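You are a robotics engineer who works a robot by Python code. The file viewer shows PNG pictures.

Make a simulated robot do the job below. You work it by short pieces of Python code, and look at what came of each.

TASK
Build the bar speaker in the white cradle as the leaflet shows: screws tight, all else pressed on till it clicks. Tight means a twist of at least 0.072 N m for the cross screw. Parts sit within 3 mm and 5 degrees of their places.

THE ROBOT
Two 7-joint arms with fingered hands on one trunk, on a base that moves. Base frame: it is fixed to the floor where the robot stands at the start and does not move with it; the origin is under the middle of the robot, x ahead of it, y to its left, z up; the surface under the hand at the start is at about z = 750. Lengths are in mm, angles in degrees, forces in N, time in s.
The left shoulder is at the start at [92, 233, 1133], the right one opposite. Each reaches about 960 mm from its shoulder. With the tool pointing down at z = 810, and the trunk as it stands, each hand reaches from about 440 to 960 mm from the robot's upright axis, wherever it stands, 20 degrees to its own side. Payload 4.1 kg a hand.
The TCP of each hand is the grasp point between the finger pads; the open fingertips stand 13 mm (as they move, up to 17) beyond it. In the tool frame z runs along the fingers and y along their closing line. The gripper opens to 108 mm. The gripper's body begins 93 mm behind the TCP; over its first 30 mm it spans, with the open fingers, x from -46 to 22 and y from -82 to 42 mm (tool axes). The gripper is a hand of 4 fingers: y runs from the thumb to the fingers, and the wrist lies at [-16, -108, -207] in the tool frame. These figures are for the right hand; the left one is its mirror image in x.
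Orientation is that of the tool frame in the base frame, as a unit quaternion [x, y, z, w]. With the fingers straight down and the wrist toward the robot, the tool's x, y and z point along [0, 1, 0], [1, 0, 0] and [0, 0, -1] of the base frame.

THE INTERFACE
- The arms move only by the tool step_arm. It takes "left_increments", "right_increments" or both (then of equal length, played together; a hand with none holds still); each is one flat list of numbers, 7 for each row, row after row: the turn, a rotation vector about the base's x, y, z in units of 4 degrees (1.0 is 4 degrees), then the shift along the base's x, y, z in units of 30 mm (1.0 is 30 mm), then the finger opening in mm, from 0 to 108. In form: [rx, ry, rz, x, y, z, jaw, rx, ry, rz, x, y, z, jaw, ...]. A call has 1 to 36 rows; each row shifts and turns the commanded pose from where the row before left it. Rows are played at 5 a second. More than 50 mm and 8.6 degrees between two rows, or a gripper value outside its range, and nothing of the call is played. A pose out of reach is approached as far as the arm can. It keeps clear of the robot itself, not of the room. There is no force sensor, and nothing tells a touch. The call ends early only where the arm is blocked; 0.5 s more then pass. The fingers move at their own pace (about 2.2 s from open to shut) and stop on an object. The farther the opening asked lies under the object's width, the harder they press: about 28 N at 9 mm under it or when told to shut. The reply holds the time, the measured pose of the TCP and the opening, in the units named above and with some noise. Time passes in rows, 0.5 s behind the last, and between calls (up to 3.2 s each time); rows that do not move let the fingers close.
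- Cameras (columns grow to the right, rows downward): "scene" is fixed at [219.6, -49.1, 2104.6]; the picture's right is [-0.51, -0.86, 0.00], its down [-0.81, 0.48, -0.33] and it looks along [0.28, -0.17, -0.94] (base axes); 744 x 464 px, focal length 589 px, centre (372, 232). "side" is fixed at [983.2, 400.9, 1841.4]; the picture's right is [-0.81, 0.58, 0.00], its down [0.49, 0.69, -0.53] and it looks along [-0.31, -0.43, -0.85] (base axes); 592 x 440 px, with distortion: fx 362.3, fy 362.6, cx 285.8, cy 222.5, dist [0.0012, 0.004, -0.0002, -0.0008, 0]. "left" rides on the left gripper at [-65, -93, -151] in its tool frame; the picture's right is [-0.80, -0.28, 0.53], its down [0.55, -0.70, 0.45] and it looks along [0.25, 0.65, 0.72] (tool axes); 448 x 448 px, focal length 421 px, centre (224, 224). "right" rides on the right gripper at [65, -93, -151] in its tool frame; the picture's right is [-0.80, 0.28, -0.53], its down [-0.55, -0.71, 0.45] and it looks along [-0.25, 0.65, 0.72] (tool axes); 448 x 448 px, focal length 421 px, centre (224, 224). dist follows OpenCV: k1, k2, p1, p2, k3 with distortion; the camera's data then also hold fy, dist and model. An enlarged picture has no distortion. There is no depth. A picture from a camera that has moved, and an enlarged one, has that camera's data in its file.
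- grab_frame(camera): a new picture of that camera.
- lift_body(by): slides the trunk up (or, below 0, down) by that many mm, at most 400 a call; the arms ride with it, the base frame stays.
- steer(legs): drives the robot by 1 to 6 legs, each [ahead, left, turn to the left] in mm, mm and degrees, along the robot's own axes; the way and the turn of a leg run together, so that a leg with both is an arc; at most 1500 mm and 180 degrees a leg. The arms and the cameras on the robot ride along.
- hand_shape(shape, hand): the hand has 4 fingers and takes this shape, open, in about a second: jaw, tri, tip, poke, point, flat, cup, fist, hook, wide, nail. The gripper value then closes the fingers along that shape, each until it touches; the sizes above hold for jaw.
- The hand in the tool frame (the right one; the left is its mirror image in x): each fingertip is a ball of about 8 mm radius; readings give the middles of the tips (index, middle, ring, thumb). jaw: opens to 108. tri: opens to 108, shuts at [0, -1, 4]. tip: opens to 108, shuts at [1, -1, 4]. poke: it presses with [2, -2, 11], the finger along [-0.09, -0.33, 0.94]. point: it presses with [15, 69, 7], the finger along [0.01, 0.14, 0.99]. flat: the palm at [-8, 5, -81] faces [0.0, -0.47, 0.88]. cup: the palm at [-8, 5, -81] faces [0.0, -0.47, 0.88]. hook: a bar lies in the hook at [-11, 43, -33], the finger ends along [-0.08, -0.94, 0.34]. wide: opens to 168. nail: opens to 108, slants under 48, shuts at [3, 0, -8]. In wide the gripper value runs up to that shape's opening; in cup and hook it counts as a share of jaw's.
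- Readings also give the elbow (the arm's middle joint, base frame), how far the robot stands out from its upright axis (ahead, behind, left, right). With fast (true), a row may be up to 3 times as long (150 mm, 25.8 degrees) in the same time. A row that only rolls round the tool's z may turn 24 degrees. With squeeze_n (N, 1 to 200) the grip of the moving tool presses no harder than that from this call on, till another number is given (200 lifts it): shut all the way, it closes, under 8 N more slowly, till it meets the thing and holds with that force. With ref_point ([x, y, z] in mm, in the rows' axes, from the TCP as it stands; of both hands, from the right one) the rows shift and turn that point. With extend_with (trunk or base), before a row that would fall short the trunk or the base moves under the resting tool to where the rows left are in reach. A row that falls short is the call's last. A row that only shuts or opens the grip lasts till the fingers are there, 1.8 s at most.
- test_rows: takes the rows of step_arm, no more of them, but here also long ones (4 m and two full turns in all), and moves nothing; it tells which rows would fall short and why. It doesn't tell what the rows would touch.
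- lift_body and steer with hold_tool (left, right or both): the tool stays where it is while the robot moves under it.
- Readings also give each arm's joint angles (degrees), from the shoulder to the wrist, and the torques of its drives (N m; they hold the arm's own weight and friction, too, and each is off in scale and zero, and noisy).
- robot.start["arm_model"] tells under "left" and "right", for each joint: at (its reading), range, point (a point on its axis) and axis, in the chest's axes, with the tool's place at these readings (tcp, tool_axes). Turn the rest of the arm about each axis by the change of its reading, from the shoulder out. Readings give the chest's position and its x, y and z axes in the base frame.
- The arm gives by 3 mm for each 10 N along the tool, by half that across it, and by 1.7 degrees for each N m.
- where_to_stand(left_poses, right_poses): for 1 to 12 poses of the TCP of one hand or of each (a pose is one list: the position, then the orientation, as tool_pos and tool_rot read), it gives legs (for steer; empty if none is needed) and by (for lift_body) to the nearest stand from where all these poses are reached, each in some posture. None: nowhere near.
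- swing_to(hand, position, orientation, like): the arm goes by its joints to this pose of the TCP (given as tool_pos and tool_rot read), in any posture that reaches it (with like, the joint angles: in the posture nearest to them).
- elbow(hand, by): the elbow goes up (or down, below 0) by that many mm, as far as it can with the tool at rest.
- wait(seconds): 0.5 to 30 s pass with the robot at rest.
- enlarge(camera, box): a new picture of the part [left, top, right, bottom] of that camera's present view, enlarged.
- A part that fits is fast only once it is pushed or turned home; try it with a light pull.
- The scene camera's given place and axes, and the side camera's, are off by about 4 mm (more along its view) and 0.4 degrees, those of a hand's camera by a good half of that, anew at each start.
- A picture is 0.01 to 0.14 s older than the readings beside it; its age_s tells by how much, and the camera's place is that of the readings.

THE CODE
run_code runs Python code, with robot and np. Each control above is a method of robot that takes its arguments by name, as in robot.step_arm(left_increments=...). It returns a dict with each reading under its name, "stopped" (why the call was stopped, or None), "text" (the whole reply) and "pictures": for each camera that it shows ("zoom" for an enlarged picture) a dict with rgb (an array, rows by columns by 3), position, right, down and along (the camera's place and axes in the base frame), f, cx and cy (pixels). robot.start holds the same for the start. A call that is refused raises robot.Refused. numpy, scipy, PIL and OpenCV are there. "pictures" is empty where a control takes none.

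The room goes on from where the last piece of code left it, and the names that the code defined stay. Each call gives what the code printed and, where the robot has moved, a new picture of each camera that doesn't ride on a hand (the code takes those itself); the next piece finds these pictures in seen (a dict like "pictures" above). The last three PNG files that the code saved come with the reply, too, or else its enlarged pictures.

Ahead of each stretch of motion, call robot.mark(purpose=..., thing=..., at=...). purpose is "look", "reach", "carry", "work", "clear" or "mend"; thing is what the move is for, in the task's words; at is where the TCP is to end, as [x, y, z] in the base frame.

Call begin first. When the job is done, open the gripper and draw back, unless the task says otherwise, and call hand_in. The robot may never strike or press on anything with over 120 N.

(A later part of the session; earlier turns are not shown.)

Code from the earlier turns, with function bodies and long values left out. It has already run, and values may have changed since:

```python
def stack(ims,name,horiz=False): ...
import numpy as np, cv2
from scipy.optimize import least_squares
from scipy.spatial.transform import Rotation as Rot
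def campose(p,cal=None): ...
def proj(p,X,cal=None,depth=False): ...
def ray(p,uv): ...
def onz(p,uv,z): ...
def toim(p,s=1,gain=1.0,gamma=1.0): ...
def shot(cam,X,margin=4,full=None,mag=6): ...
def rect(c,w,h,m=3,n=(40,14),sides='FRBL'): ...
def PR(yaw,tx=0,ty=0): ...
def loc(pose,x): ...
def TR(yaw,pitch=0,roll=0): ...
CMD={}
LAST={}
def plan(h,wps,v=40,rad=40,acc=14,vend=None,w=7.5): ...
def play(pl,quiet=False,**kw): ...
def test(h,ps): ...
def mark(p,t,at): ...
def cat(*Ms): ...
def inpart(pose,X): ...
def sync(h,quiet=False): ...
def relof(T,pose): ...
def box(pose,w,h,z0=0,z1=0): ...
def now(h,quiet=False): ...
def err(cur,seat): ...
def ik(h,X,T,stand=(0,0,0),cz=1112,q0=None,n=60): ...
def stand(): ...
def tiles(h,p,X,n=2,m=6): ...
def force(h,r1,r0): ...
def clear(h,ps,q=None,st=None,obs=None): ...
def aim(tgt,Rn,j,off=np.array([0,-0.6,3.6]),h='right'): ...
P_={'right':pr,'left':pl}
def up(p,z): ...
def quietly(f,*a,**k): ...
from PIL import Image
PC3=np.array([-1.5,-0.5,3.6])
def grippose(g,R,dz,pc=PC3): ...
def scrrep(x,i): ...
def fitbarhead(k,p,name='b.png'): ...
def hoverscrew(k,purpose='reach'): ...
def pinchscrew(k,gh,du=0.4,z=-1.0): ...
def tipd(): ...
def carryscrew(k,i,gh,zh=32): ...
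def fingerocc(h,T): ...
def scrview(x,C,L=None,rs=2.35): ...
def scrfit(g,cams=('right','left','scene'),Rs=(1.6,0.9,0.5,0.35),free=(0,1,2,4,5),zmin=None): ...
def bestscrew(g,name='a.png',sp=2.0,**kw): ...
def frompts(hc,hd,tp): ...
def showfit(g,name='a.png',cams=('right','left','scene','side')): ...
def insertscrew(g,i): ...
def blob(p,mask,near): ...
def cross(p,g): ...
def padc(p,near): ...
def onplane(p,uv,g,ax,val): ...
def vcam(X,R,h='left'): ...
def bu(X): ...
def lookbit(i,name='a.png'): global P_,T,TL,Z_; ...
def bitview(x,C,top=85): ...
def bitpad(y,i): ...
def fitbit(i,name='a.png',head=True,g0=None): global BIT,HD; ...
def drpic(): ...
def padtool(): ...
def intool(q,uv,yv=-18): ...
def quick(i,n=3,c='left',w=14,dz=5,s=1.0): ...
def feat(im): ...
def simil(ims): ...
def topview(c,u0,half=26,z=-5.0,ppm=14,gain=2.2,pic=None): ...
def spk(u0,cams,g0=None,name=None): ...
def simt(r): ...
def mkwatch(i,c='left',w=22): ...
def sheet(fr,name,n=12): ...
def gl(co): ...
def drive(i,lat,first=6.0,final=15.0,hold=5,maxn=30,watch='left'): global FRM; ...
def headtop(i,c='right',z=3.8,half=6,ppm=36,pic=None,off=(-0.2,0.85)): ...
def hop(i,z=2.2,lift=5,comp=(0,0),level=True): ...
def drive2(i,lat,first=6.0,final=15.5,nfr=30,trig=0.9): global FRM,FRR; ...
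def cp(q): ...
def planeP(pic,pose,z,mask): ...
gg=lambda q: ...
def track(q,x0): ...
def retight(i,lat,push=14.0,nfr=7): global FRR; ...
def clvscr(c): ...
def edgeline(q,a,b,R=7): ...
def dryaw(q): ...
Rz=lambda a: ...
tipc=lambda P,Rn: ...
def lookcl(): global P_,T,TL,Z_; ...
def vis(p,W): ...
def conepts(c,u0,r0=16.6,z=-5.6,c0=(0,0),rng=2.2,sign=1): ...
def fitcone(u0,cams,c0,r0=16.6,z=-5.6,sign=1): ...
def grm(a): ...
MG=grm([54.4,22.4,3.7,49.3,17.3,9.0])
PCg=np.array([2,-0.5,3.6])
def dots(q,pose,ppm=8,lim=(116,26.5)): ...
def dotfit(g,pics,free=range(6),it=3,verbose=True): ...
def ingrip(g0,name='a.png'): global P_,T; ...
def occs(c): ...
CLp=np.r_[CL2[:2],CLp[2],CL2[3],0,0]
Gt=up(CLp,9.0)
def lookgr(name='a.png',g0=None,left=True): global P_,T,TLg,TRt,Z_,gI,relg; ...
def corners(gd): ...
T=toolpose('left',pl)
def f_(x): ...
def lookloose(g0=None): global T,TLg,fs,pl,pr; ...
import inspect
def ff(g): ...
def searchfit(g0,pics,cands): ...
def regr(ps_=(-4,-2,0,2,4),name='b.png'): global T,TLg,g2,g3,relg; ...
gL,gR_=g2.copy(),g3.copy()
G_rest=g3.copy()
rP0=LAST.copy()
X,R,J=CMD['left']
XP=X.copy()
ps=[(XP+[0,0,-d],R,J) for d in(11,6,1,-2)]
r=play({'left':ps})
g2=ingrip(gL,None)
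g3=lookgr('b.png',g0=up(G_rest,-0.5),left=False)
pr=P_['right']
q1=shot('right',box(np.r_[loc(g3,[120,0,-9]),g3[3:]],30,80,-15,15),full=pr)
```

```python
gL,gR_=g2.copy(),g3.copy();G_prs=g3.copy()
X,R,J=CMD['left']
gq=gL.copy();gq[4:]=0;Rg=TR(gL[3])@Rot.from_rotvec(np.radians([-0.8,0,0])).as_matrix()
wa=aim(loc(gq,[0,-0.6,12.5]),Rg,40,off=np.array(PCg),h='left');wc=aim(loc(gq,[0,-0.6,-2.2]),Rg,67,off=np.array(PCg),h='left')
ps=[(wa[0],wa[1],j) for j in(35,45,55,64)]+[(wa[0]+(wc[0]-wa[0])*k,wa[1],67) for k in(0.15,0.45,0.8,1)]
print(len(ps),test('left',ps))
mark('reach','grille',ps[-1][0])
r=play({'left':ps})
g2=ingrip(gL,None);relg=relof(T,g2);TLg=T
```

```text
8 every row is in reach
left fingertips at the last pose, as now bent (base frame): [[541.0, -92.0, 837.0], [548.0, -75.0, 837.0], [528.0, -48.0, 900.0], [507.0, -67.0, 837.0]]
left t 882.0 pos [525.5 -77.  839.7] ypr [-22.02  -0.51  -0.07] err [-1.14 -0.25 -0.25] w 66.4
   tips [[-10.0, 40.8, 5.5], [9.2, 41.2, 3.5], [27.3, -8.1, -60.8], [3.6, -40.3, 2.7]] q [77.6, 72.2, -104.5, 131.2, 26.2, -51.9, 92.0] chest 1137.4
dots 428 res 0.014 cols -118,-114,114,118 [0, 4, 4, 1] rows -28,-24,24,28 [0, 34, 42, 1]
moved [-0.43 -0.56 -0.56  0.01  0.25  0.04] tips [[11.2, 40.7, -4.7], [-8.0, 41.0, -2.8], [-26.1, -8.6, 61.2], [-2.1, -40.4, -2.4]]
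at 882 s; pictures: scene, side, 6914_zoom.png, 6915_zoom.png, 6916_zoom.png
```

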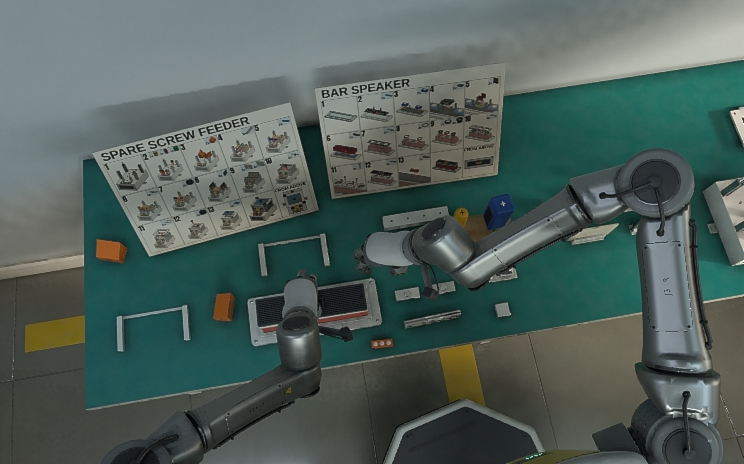

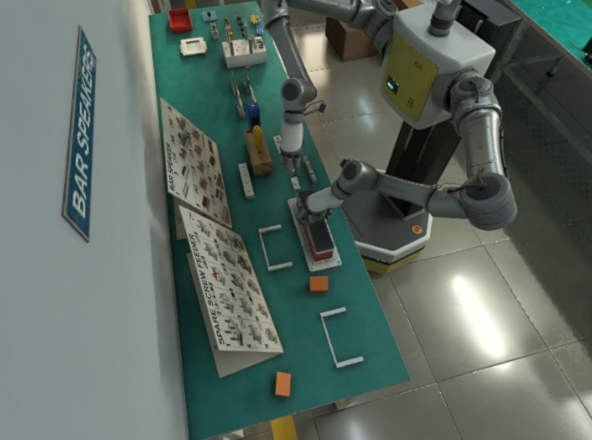

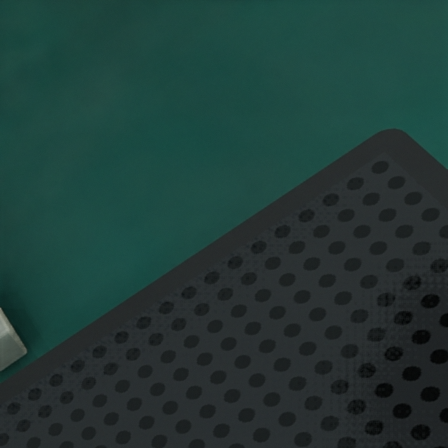

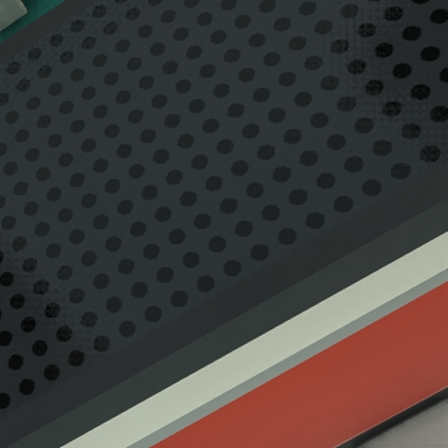

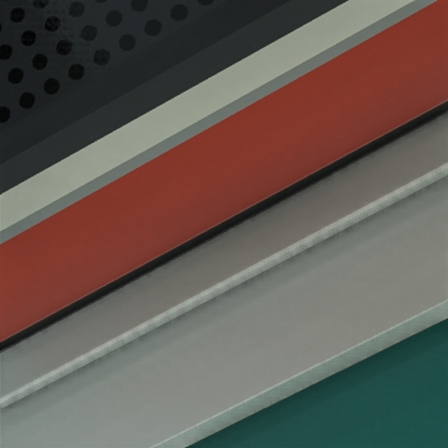

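```python
X,R,J=CMD['left'];X=X+[0,0,0.6]
mark('work','grille',X+[0,0,3.5])
r=play({'left':[(X,R,60),(X,R,53),(X,R,53),(X,R,53),(X,R,53),(X,R,53),(X,R,53)]},squeeze_n=2);r0=LAST.copy()
ga=ingrip(g2,None);pr=now('right',True);qa=shot('right',box(np.r_[loc(Gt,[120,0,-9]),Gt[3:]],30,80,-15,15),full=pr)
r=play({'left':[(X+[0,0,d],R,53) for d in(1.2,2.4,3.5)]});print('F',force('left',r,r0))
gb=ingrip(ga,None);pr=now('right',True);qb=shot('right',box(np.r_[loc(Gt,[120,0,-9]),Gt[3:]],30,80,-15,15),full=pr)
stack([toim(qa,1.8,1.8),toim(qb,1.8,1.8)],'a.png',True)
```

```text
left t 884.0 pos [526.2 -76.1 840.4] ypr [-22.02  -0.51  -0.07] err [-0.44  0.65 -0.15] w 58.2
   tips [[-9.6, 36.5, 4.2], [10.1, 36.8, 4.1], [27.2, -6.4, -64.5], [4.6, -37.1, 3.4]] q [77.7, 72.3, -104.5, 131.3, 26.3, -51.9, 91.9] chest 1137.4
dots 435 res 0.012 cols -118,-114,114,118 [0, 4, 3, 1] rows -28,-24,24,28 [0, 34, 40, 1]
moved [ 0.87  0.01  0.74 -0.08  0.13 -0.04] tips [[10.6, 36.3, -2.3], [-9.1, 36.5, -2.2], [-26.3, -7.1, 66.1], [-3.4, -37.4, -1.9]]
left t 885.1 pos [525.6 -75.  843.6] ypr [-22.02  -0.6   -0.13] err [-1.04  1.75 -0.45] w 58.0
   tips [[-10.0, 36.2, 4.1], [10.1, 36.8, 4.1], [27.2, -6.4, -64.5], [4.6, -37.1, 3.4]] q [78.1, 72.5, -104.4, 131.6, 26.9, -52.0, 91.6] chest 1137.4
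F [-0.71 -3.89  3.5 ]
dots 426 res 0.012 cols -118,-114,114,118 [0, 4, 3, 1] rows -28,-24,24,28 [0, 35, 42, 1]
moved [-0.24 -0.13 -0.7   0.13  0.18  0.1 ] tips [[11.1, 36.2, 1.3], [-9.0, 36.8, 1.2], [-26.2, -6.9, 69.5], [-3.3, -37.1, 1.5]]
at 885 s; pictures: scene, side, a.png
```

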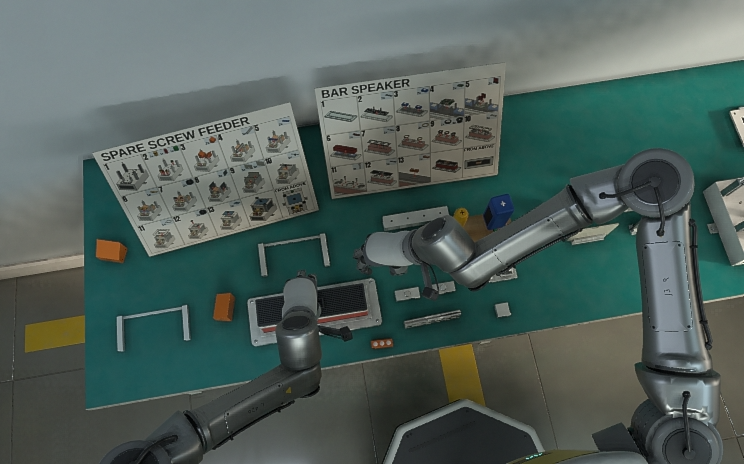

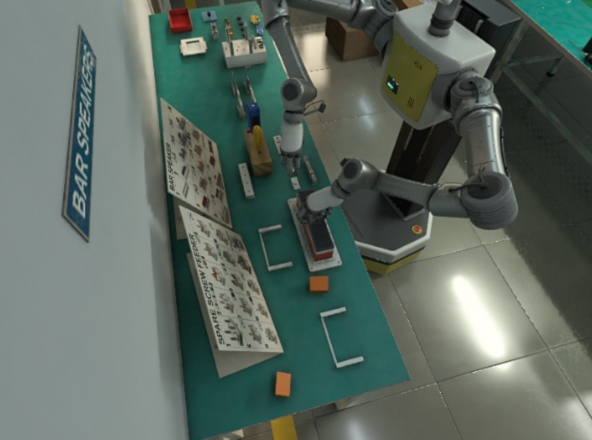

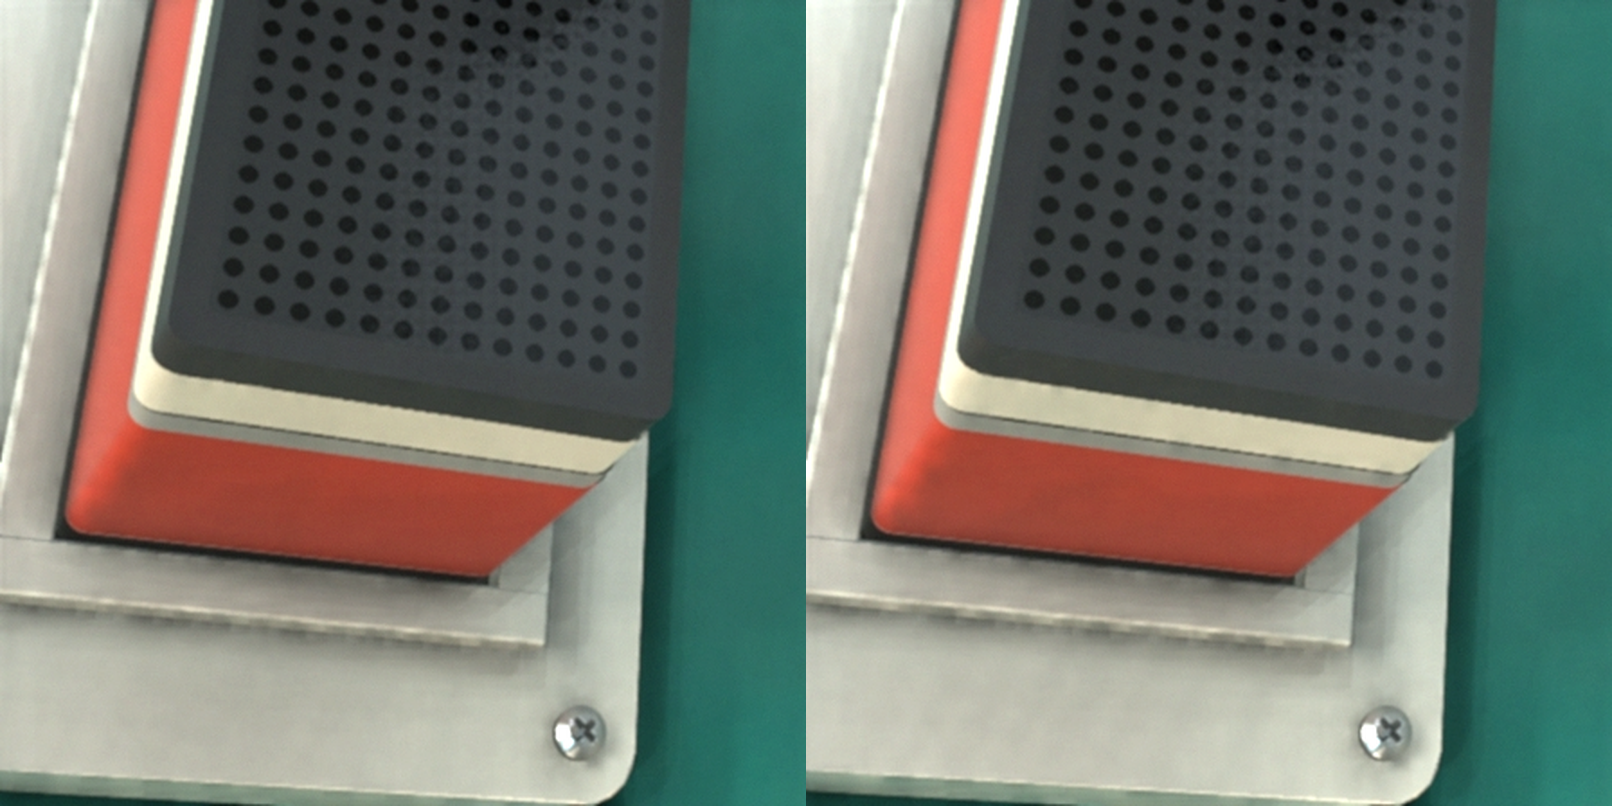

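```python
GF=G_prs.copy()
b0=np.array([382,-171,764,-26,0,0.])
q1=shot('scene',box(b0,60,40,-14,4));q2=shot('side',box(b0,60,40,-14,4))
stack([toim(q1,1.2,1.3),toim(q2,1.5,1.3)],'a.png',True)
z1=robot.enlarge(camera='scene',box=[392,135,510,195])['pictures']['zoom']
toim(z1,2,1.3).save('b.png')
pl=now('left',True);pr=now('right',True)
print(proj(pl,b0[None,:3]),proj(pr,b0[None,:3]))
```

```text
[[753.86 413.61]] [[-103.73  341.31]]
at 885 s; pictures: a.png, b.png
```

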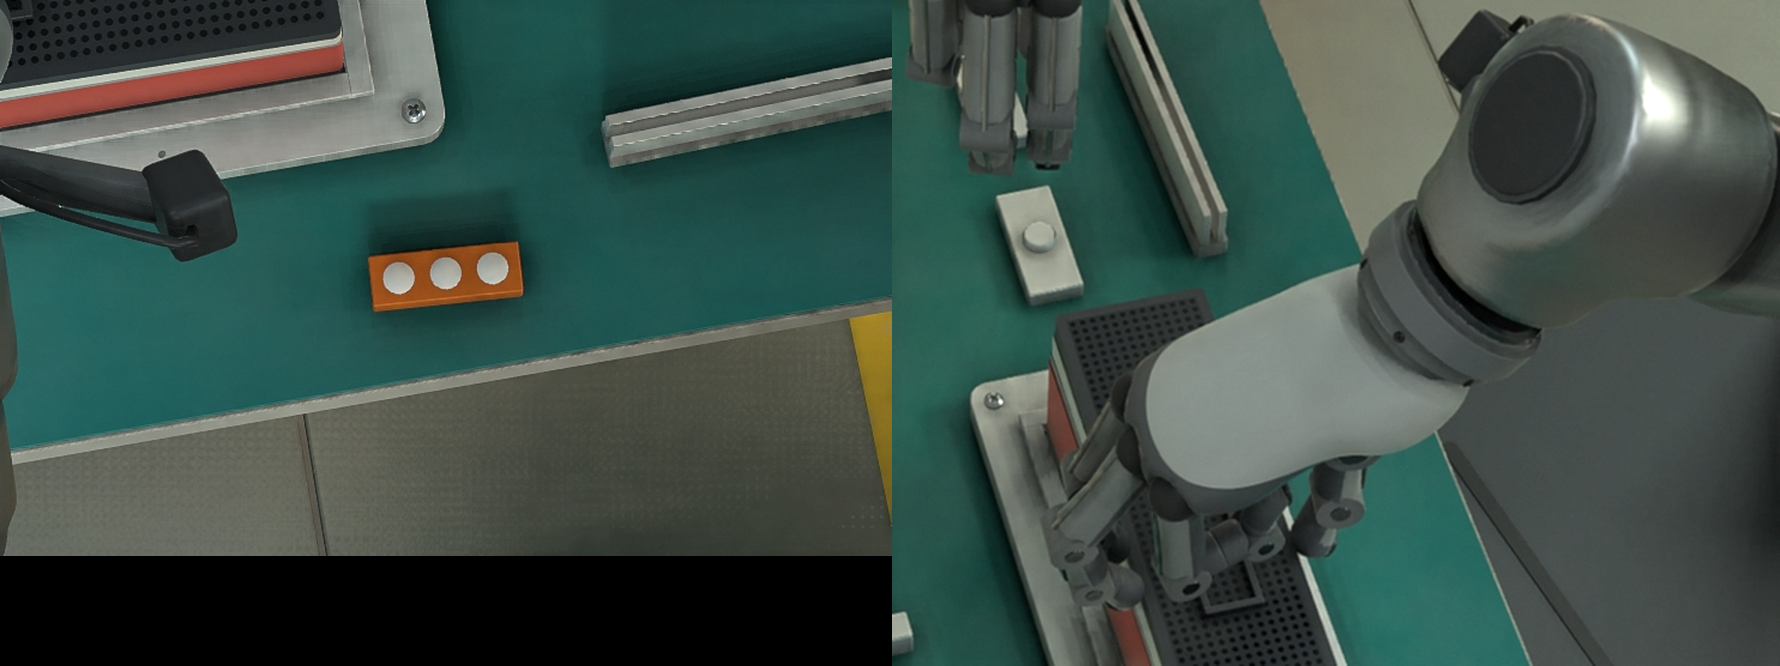

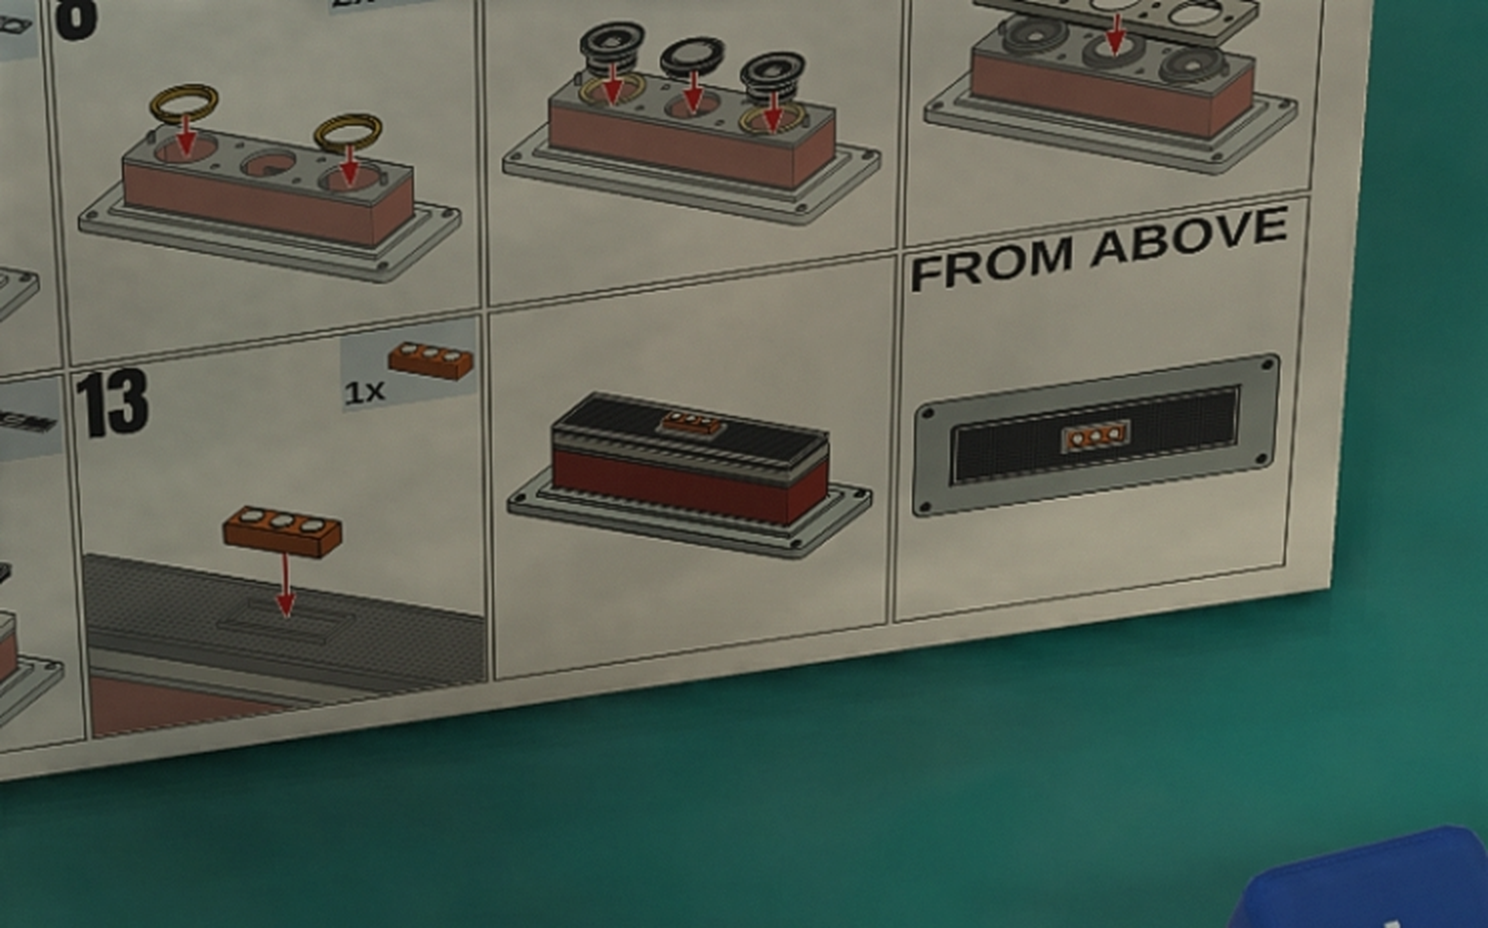

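```python
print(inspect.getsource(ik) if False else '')
for zt in (760.5,763):
    C=np.array([onz(q1,np.array(uv)/1.2,zt) for uv in[(369,257),(518,241),(522,288),(374,304)]]).reshape(4,3)
    print(zt,C.mean(0).round(1),np.linalg.norm(C[1]-C[0]).round(1),np.linalg.norm(C[3]-C[0]).round(1),np.degrees(np.arctan2(*(C[1]-C[0]+C[2]-C[3])[[0,1]]*[1,-1])).round(1))
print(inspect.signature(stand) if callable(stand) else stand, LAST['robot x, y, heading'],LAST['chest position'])
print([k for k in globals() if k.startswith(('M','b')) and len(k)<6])
for h in('left','right'):
    for yaw in(-26,):
        for X in ([382,-171,762],[382,-171,860],[526,-76,850]):
            try:
                o_=ik(h,np.array(X,float),TR(yaw),stand=tuple(LAST['robot x, y, heading']),cz=LAST['chest position'][2],q0=np.array(LAST[h+'_joint angles']))
                print(h,yaw,X,o_)
            except Exception as e:print(h,e)
print([ (j['range']) for j in robot.start['arm_model']['left']['joints']] if 'joints' in robot.start['arm_model']['left'] else robot.start['arm_model']['left'].keys())
```

```text
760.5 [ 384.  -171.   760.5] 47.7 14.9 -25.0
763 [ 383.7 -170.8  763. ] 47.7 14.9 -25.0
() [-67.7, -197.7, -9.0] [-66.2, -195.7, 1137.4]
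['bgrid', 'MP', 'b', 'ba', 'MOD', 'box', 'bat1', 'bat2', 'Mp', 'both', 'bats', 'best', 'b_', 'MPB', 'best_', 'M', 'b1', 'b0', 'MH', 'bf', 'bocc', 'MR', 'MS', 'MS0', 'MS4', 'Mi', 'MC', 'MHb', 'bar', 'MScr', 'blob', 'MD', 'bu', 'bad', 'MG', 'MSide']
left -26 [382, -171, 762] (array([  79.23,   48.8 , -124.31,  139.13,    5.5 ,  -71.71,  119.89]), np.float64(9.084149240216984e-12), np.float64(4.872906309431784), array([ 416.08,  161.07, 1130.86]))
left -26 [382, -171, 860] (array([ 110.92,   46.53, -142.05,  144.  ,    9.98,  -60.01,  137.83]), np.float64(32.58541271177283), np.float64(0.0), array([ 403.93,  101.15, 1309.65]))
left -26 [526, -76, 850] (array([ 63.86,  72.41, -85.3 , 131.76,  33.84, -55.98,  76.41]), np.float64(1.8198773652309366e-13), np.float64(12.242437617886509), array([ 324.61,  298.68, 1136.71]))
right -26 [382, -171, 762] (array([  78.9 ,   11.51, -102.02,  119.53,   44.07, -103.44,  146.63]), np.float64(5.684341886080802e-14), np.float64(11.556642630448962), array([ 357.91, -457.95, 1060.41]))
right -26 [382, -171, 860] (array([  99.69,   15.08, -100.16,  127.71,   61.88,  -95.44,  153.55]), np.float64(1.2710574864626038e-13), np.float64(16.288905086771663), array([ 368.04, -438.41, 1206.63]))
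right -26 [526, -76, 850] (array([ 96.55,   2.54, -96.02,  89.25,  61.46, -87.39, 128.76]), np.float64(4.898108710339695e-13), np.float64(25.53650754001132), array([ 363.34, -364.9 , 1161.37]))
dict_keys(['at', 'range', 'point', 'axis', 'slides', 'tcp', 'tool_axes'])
at 885 s; pictures: none, as the robot has not moved
```

```python
X,R,J=CMD['left']
st=tuple(LAST['robot x, y, heading']);cz=LAST['chest position'][2]
def campix(h,Xt,Rt,P):
    sg=-1 if h=='left' else 1
    c=Xt+Rt@np.array([65*sg,-93,-151.]);al=np.array([-0.25*sg,0.65,0.72]);rt=np.array([-0.8,0.28*sg,-0.53*sg]);dn=np.array([-0.55*sg,-0.71,0.45])
    d=(np.atleast_2d(P)-c)@Rt;return (np.c_[d@rt,d@dn]/(d@al)[:,None]*421+224).round(0),np.linalg.norm(d,axis=1).round(0)
Pf=loc(GF,np.array([[0,0,0],[-27,-11,0],[27,11,0],[0,0,30],[-110,0,0]]))
for (u,v,z,yaw) in[(-160,28,98,-88.8),(-160,40,80,-75),(-170,60,80,-65),(-150,70,80,-55),(-180,30,70,-80)]:
    Xt=loc(CLp,[u,v,z]);o_=ik('left',Xt,TR(yaw),stand=st,cz=cz,q0=np.array(LAST['left_joint angles']))
    print((u,v,z,yaw),Xt.round(0),o_[0].round(0),round(o_[1],1),round(o_[2],1),campix('left',Xt,TR(yaw),Pf)[0].tolist())
print(campix('right',*CMD['right'][:2],Pf)[0].tolist())
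```

```text
(-160, 28, 98, -88.8) [612.  63. 928.] [ 69.  77. -66.  91. 125. -65. -58.] 0.0 38.5 [[333.0, 134.0], [350.0, 158.0], [317.0, 113.0], [318.0, 109.0], [345.0, 270.0]]
(-160, 40, 80, -75) [623.  58. 910.] [ 69.  78. -70.  96. 119. -53. -43.] 0.0 44.8 [[398.0, 109.0], [412.0, 141.0], [385.0, 81.0], [386.0, 77.0], [377.0, 268.0]]
(-170, 60, 80, -65) [645.  60. 910.] [ 70.  78. -73.  96. 114. -48. -32.] 0.0 48.1 [[486.0, 98.0], [498.0, 138.0], [476.0, 64.0], [481.0, 60.0], [436.0, 273.0]]
(-150, 70, 80, -55) [647.  38. 910.] [ 75.  78. -81. 102. 102. -40. -11.] 0.0 41.8 [[551.0, 150.0], [555.0, 201.0], [547.0, 105.0], [553.0, 112.0], [454.0, 345.0]]
(-180, 30, 70, -80) [621.  80. 900.] [ 76.  77. -97.  75. -33.  55.  97.] 0.0 50.1 [[358.0, 81.0], [373.0, 108.0], [345.0, 57.0], [344.0, 48.0], [348.0, 224.0]]
[[115.0, 135.0], [104.0, 104.0], [127.0, 168.0], [130.0, 110.0], [125.0, 40.0]]
at 885 s; pictures: none, as the robot has not moved
```

```python
XW=loc(CLp,[-160,28,95])
ps=[(X,R,64)]+[]
CMD['left']=(X,R,64.)
ps+=plan('left',[(X+[0,0,32],R,66),(X+0.45*(XW-X)*[1,1,0]+[0,0,70],TR(-48),66),(XW,TR(-87),66)],v=32,rad=25,acc=9)
CMD['left']=(X,R,J)
t_=test('left',ps);print(len(ps),t_)
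if 'every row is in reach' in str(t_):
    mark('clear','grille',ps[-1][0]);r=play({'left':ps},squeeze_n=200)
    q1=shot('scene',box(b0,60,40,-14,4));q2=shot('side',box(b0,60,40,-14,4))
    stack([toim(q1,1.2,1.3),toim(q2,1.9,1.3)],'a.png',True)
    pl=now('left',True);pr=now('right',True);stack([toim(pl,2,1.6),toim(pr,2,1.6)],'b.png',True)
```

```text
16 every row is in reach
left fingertips at the last pose, as now bent (base frame): [[603.0, 26.0, 922.0], [623.0, 27.0, 921.0], [638.0, 71.0, 989.0], [613.0, 100.0, 922.0]]
left t 889.2 pos [611.8  62.5 924.3] ypr [-87.02   0.01  -0.23] err [-0.1  -0.08 -0.83] w 66.5
   tips [[-10.0, 39.8, 3.7], [8.7, 40.1, 4.3], [27.1, -7.4, -60.2], [3.1, -40.7, 2.7]] q [87.6, 78.2, -92.9, 90.8, 138.0, -56.2, -64.7] chest 1134.8
at 889 s; pictures: scene, side, b.png
```

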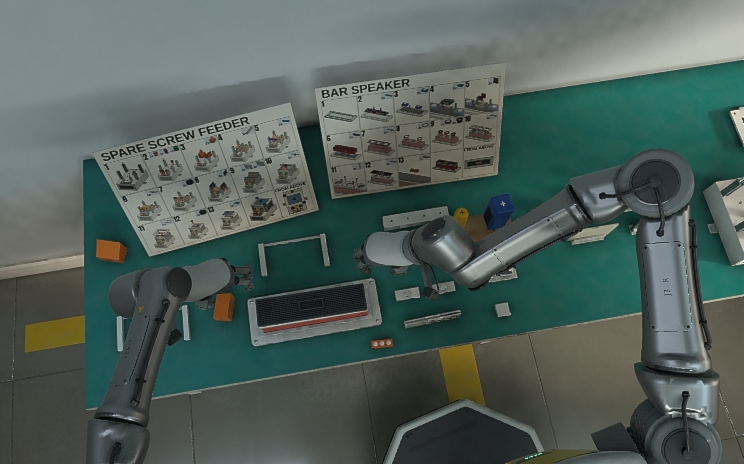

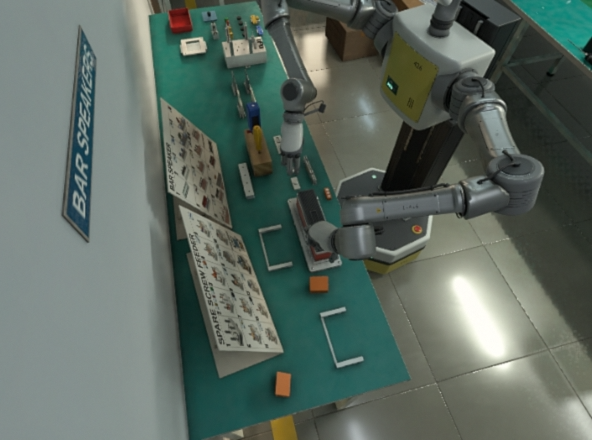

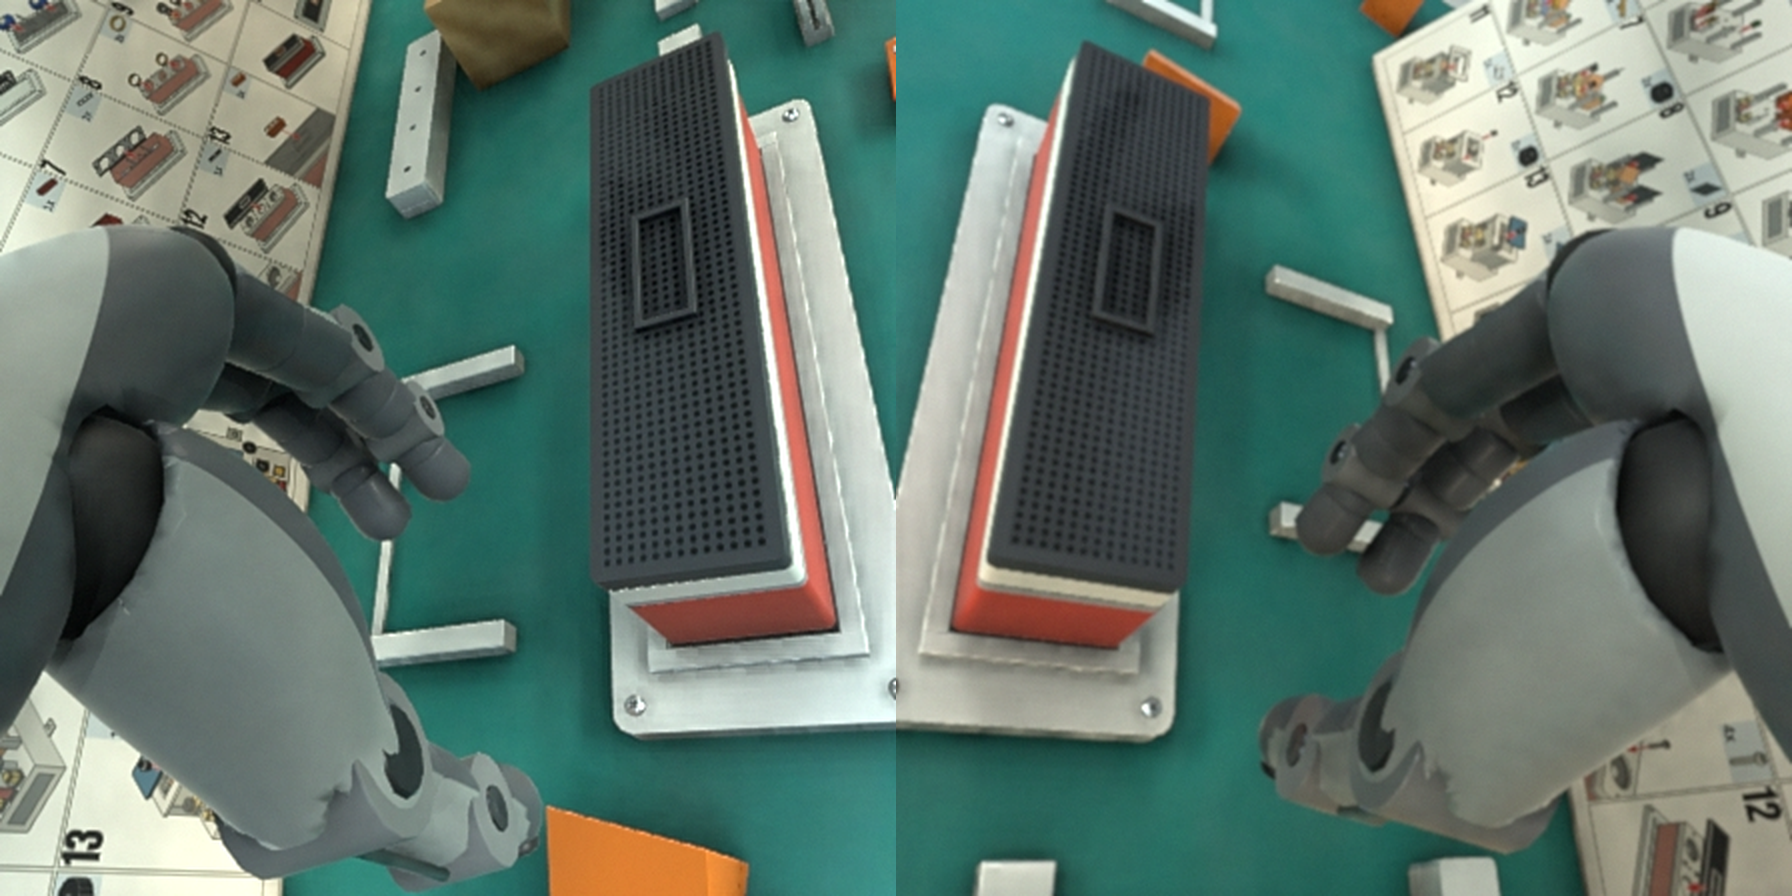

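```python
b0=np.array([384,-171,761,-25,0,0.])
q1=shot('scene',box(b0,56,26,-11,2));q2=shot('side',box(b0,56,26,-11,2))
def crop(q,X,s_,m=12,gain=1.3):
    uv=proj(q,X);a=np.floor(uv.min(0)-m).astype(int);b_=np.ceil(uv.max(0)+m).astype(int)
    im=toim(q,1,gain).crop((*a,*b_));return im.resize((im.width*s_,im.height*s_),Image.BICUBIC),a
from PIL import Image
i1,a1=crop(q1,box(b0,56,26,-11,2),5);i2,a2=crop(q2,box(b0,56,26,-11,2),8);print(a1,a2,i1.size,i2.size)
stack([i1,i2],'c.png',True)
pl=now('left',True);pr=now('right',True)
ql=shot('left',box(GF,60,28,0,4),full=pl);qr=shot('right',box(GF,60,28,0,4),full=pr)
stack([toim(ql,2,2.2),toim(qr,2,2.2)],'d.png',True)
```

```text
[282 174] [252 165] (900, 575) (712, 920)
at 889 s; pictures: c.png, d.png
```

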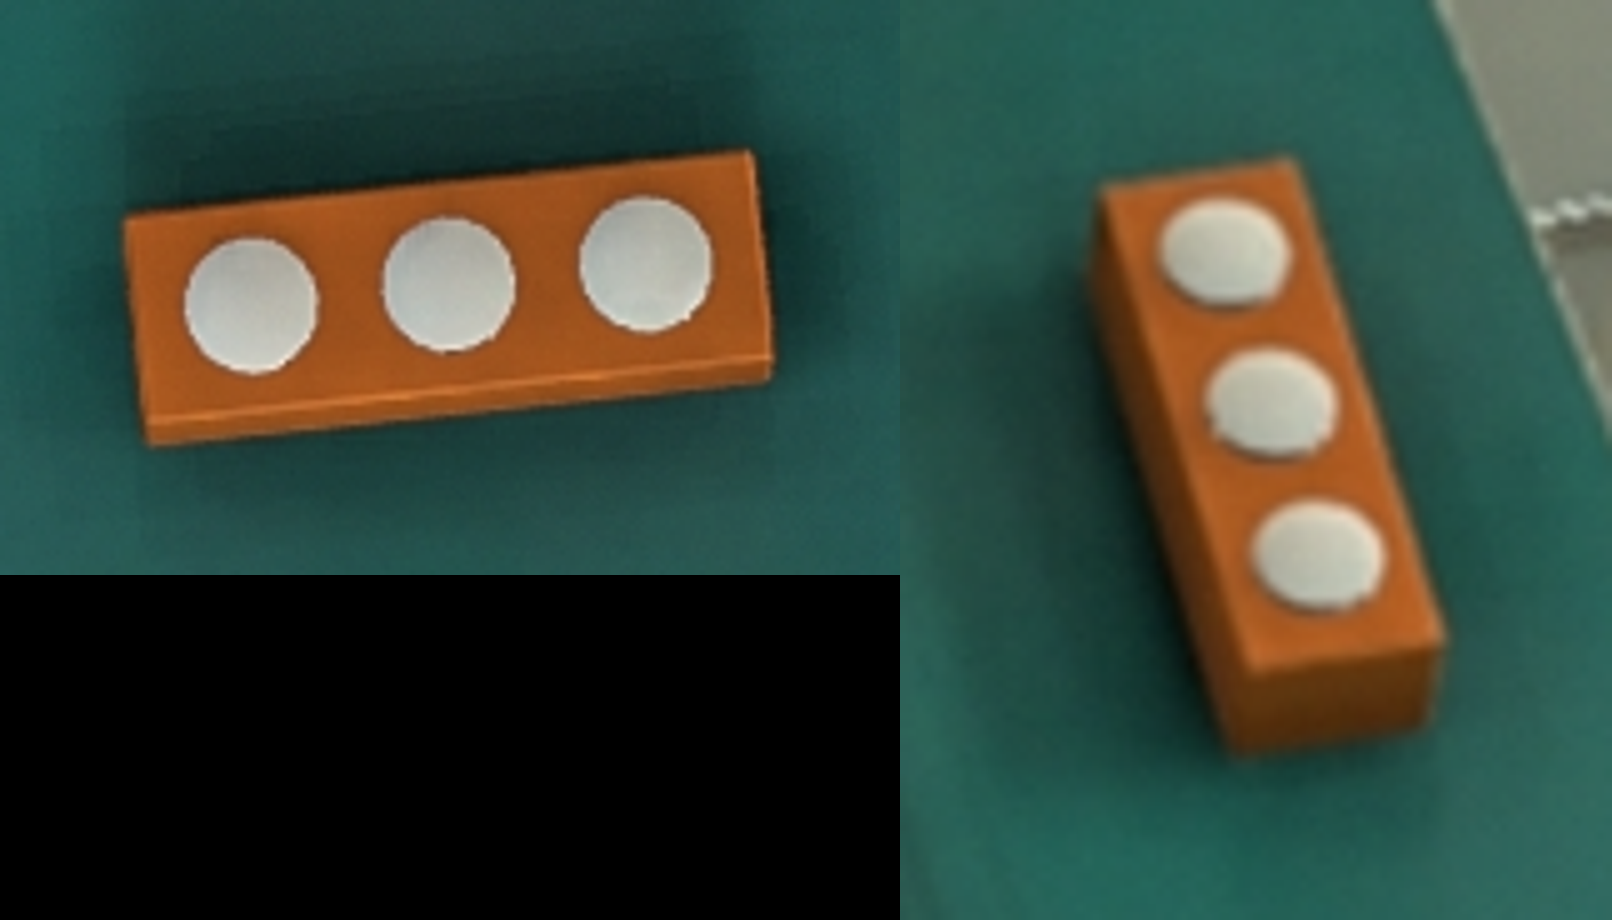

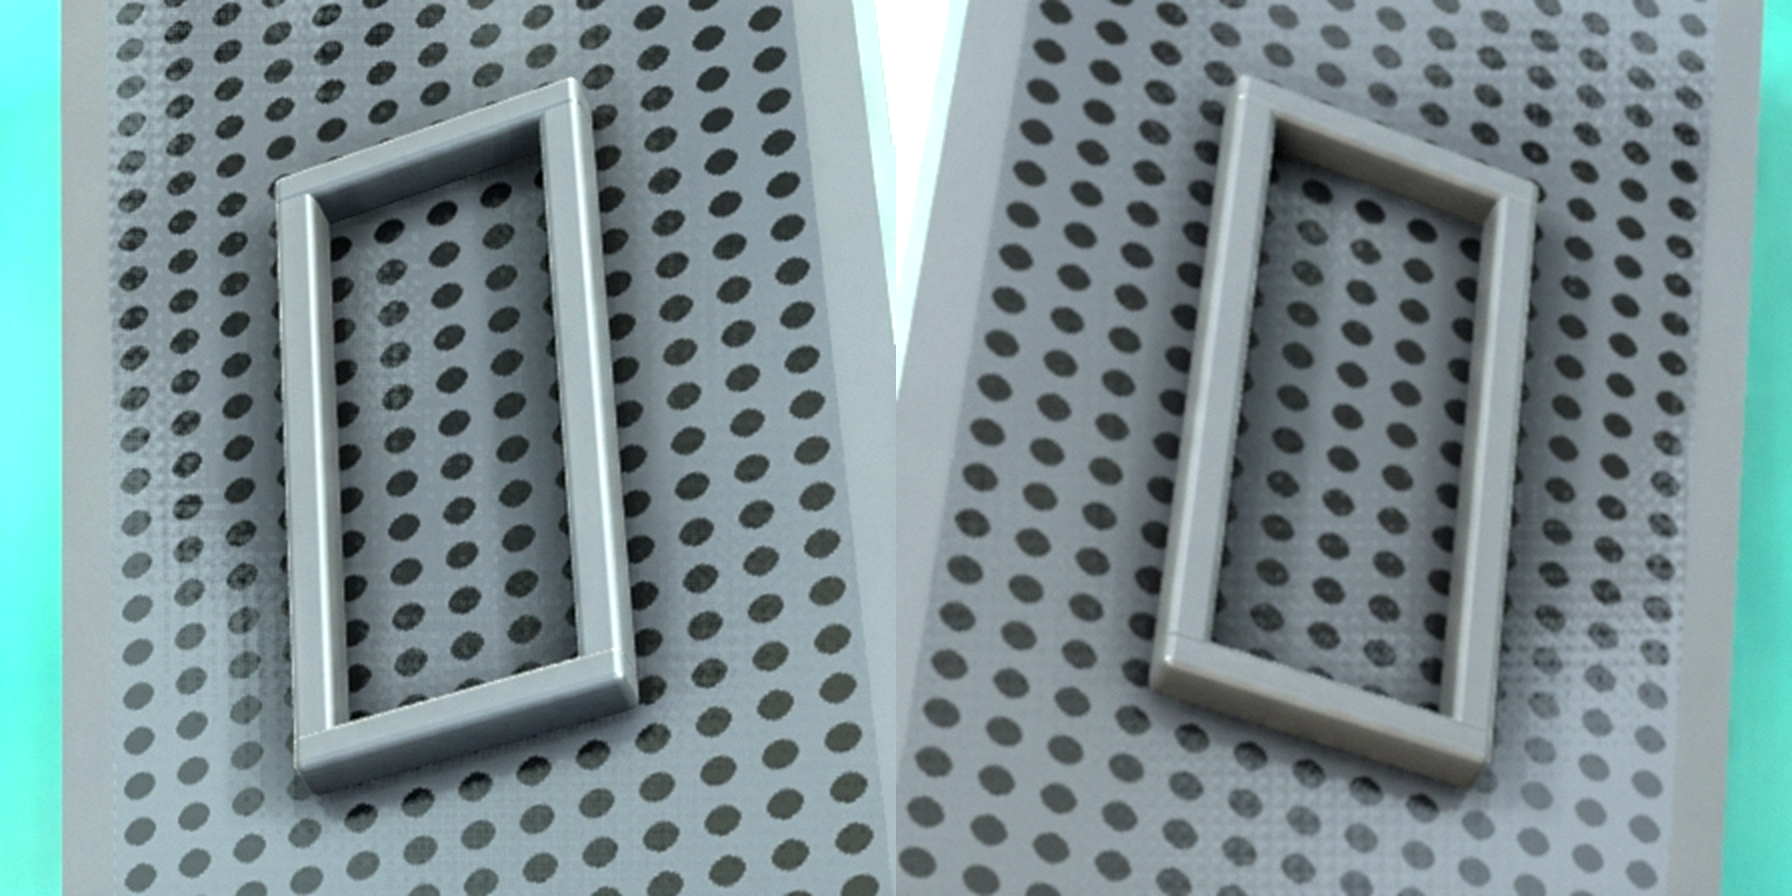

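```python
ob=[(q1,np.array(uv)/5+a1,P) for uv,P in[((123,217),(-1,1,0)),((753,150),(1,1,0)),((773,356),(1,-1,0)),((144,424),(-1,-1,0)),((148,447),(-1,-1,-1)),((771,379),(1,-1,-1))]]
ob2=[(q2,(np.array(uv)-[900,0])/8+a2,P) for uv,P in[((1100,187),(1,1,0)),((1297,156),(1,-1,0)),((1448,640),(-1,-1,0)),((1252,672),(-1,1,0)),((1232,758),(-1,1,-1)),((1428,726),(-1,-1,-1)),((1088,275),(1,1,-1))]]
def fb(x):
    L,W_,Hh=x[:3];r=[]
    for oo,k in((ob,3),(ob2,6)):
        g=np.array([x[k],x[k+1],750.4+Hh,x[k+2],0,0])
        for q,uv,P in oo:r.append((proj(q,loc(g,[np.array(P)*[L/2,W_/2,Hh]]))[0]-uv)*np.linalg.norm(campose(q)[0]-g[:3])/q['f'])
    return np.concatenate(r)
s_=least_squares(fb,[48,16,11,384,-171,-25,384,-171,-25]);print(s_.x.round(2),s_.fun.round(2))
# frame
gl_=quietly(dotfit,GF,[ql]+tiles('left',pl,box(GF,245,66,-9,5),3));gr_=quietly(dotfit,GF,[qr]+tiles('right',pr,box(GF,245,66,-9,5),3));print(err(gl_,GF),err(gr_,GF))
def inray(q,g,uv):
    c,d=ray(q,np.array(uv,float));Rg_=PR(*g[3:6]);return inpart(g,c),np.ravel(d)@Rg_
def onp(q,g,uv,z):
    c,d=inray(q,g,uv);return (c+d*(z-c[2])/d[2]).round(2)
for nm,q,g,uv in[('in floor far back',ql,gl_,(330,222)),('in floor far front',ql,gl_,(542,151)),('out floor near front',ql,gl_,(638,703)),('out floor near back',ql,gl_,(312,797)),('R in floor far back',qr,gr_,(1481-896,222)),('R in floor far front',qr,gr_,(1274-896,149)),('R out near front',qr,gr_,(1150-896,686))]:
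    print(nm,onp(q,g,np.array(uv)/2,0))
for zt in(3.5,4,4.5):
    print(zt,[onp(q,g,np.array(uv)/2,zt)[:2].tolist() for q,g,uv in[(ql,gl_,(541,115)),(ql,gl_,(580,657)),(ql,gl_,(345,725)),(ql,gl_,(315,195)),(qr,gr_,(1274-896,115)),(qr,gr_,(1211-896,642))]])
```

```text
[  47.85   15.69   11.45  383.41 -170.74  -25.06  382.99 -170.87  -25.19] [ 0.02 -0.03 -0.12 -0.06  0.21  0.06  0.09  0.05 -0.19 -0.04  0.    0.01  0.09 -0.04 -0.15  0.12 -0.14 -0.   -0.25 -0.16  0.21 -0.06  0.21  0.11  0.02  0.04]
[-0.06 -1.2   0.76 -0.13  0.1  -0.1 ] [-1.36 -0.4   0.23 -0.12  0.04 -0.05]
Traceback (most recent call last):
  File "code572", line 17, in <module>
    print(nm,onp(q,g,np.array(uv)/2,0))
             ~~~^^^^^^^^^^^^^^^^^^^^^^
  File "code572", line 15, in onp
    c,d=inray(q,g,uv);return (c+d*(z-c[2])/d[2]).round(2)
        ~~~~~^^^^^^^^
  File "code572", line 13, in inray
    c,d=ray(q,np.array(uv,float));Rg_=PR(*g[3:6]);return inpart(g,c),np.ravel(d)@Rg_
    ^^^
ValueError: too many values to unpack (expected 2)
at 889 s; pictures: 6978_zoom.png, 6979_zoom.png, 6980_zoom.png
```

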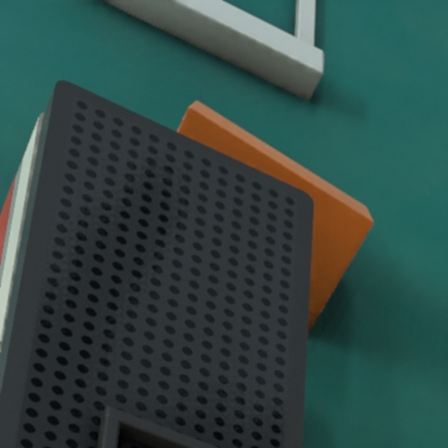

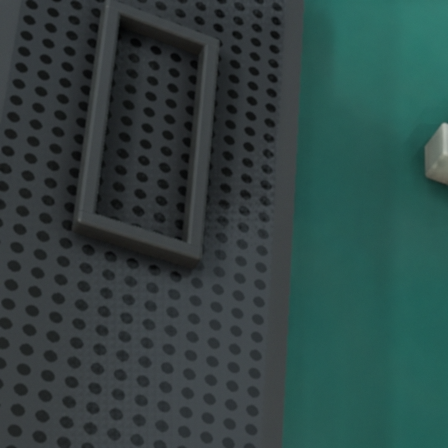

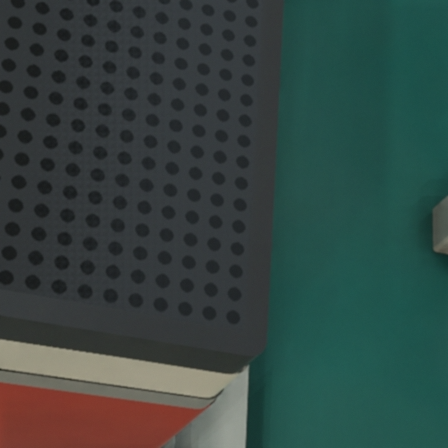

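```python
def inray(q,g,uv):
    c=campose(q)[0];d=np.ravel(onz(q,np.array(uv,float),800))-c;Rg_=PR(*g[3:6]);return inpart(g,c),d@Rg_
for nm,q,g,uv in[('in floor far back',ql,gl_,(330,222)),('in floor far front',ql,gl_,(542,151)),('out floor near front',ql,gl_,(638,703)),('out floor near back',ql,gl_,(312,797)),('R in floor far back',qr,gr_,(1481-896,222)),('R in floor far front',qr,gr_,(1274-896,149)),('R out near front',qr,gr_,(1150-896,686))]:
    print(nm,onp(q,g,np.array(uv)/2,0))
for zt in(3.5,4,4.5):
    print(zt,[onp(q,g,np.array(uv)/2,zt)[:2].tolist() for q,g,uv in[(ql,gl_,(541,115)),(ql,gl_,(580,657)),(ql,gl_,(345,725)),(ql,gl_,(315,195)),(qr,gr_,(1274-896,115)),(qr,gr_,(1211-896,642))]])
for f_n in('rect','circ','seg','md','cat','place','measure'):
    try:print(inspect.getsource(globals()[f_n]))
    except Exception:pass
print(MG.shape,MG[:2],MG[-2:],PC3)
print(rect((0,0,0),48,16,m=1,n=(3,2)))
```

```text
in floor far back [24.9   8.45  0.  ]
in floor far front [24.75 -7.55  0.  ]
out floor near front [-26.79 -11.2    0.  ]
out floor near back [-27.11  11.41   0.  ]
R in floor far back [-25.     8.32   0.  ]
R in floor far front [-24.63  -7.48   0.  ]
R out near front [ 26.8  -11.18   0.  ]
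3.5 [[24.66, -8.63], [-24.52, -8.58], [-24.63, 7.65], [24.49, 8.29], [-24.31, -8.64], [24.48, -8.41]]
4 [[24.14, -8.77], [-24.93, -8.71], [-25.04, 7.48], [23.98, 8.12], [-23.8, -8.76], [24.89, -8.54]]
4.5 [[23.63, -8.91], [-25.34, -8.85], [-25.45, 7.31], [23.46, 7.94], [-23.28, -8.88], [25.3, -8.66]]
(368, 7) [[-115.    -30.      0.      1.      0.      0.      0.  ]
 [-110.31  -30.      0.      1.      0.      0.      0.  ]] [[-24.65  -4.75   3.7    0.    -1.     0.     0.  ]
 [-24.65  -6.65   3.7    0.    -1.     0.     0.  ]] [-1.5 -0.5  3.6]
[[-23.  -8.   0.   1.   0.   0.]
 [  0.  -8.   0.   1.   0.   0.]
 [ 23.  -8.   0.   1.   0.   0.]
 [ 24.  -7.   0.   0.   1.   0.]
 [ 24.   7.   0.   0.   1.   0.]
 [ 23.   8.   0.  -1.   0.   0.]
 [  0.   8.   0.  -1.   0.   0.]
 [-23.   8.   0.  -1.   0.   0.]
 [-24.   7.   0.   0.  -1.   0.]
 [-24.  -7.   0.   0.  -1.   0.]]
at 889 s; pictures: none, as the robot has not moved
```

```python
BB=np.array([383.3,-170.8,762.2,-25.1,0,0.]);print(bu(BB[:3]))
HB=11.8
MB=cat(rect((0,0,0),48,16,m=1.5,n=(24,9)),rect((0,0,-HB),48,16,m=1.5,n=(24,9),sides='FL'))
print(MB.shape)
sync('right');X,R,J=CMD['right']
Rb=TR(BB[3],1.0,0)
print('thumb lower?',(Rb@np.array([0,-20,0]))[2],(Rb@np.array([0,20,0]))[2])
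if (Rb@np.array([0,-20,0]))[2]>0:Rb=TR(BB[3],-1.0,0)
Xh=grippose(BB,Rb,12,PC3)
ps=plan('right',[(Xh+[12,-8,75],TR(-14),30),(Xh,Rb,28)],v=34,rad=40,acc=9)
t_=test('right',ps);print(len(ps),t_)
try:print(clear('right',ps))
except Exception as e:print('clear',e)
print([(bu(p[0]).round(0).tolist()) for p in ps])
```

```text
[ 19.31 419.19 762.2 ]
(99, 7)
now right [ 494.64 -233.65  927.6 ] [45.13  0.16  0.07] cam-read [-0.31 -0.11  0.21] now-cmd [ 2.01  0.02 -1.07]
thumb lower? 0.34904812874567026 -0.34904812874567026
15 every row is in reach
right fingertips at the last pose, as now bent (base frame): [[409.0, -172.0, 773.0], [401.0, -188.0, 774.0], [363.0, -190.0, 838.0], [359.0, -160.0, 774.0]]
clear {'yellow': (123, 0, 14), 'blue': (96, 0, 14), 'leaf1': (242, 5, 0), 'leaf2': (238, 5, 0)} q [  83.   12. -102.  121.   46. -103.  148.] err 0.0 margin 12 elbow [ 363. -453. 1082.]
[  82.51   11.72 -102.03  121.16   46.32 -102.99  147.66]
[[37.0, 543.0, 926.0], [36.0, 537.0, 922.0], [35.0, 528.0, 916.0], [33.0, 517.0, 908.0], [31.0, 505.0, 901.0], [30.0, 494.0, 893.0], [28.0, 482.0, 885.0], [26.0, 471.0, 878.0], [25.0, 460.0, 870.0], [23.0, 450.0, 861.0], [22.0, 441.0, 851.0], [20.0, 430.0, 826.0], [19.0, 424.0, 802.0], [18.0, 421.0, 786.0], [18.0, 420.0, 778.0]]
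at 889 s; pictures: scene, side
```

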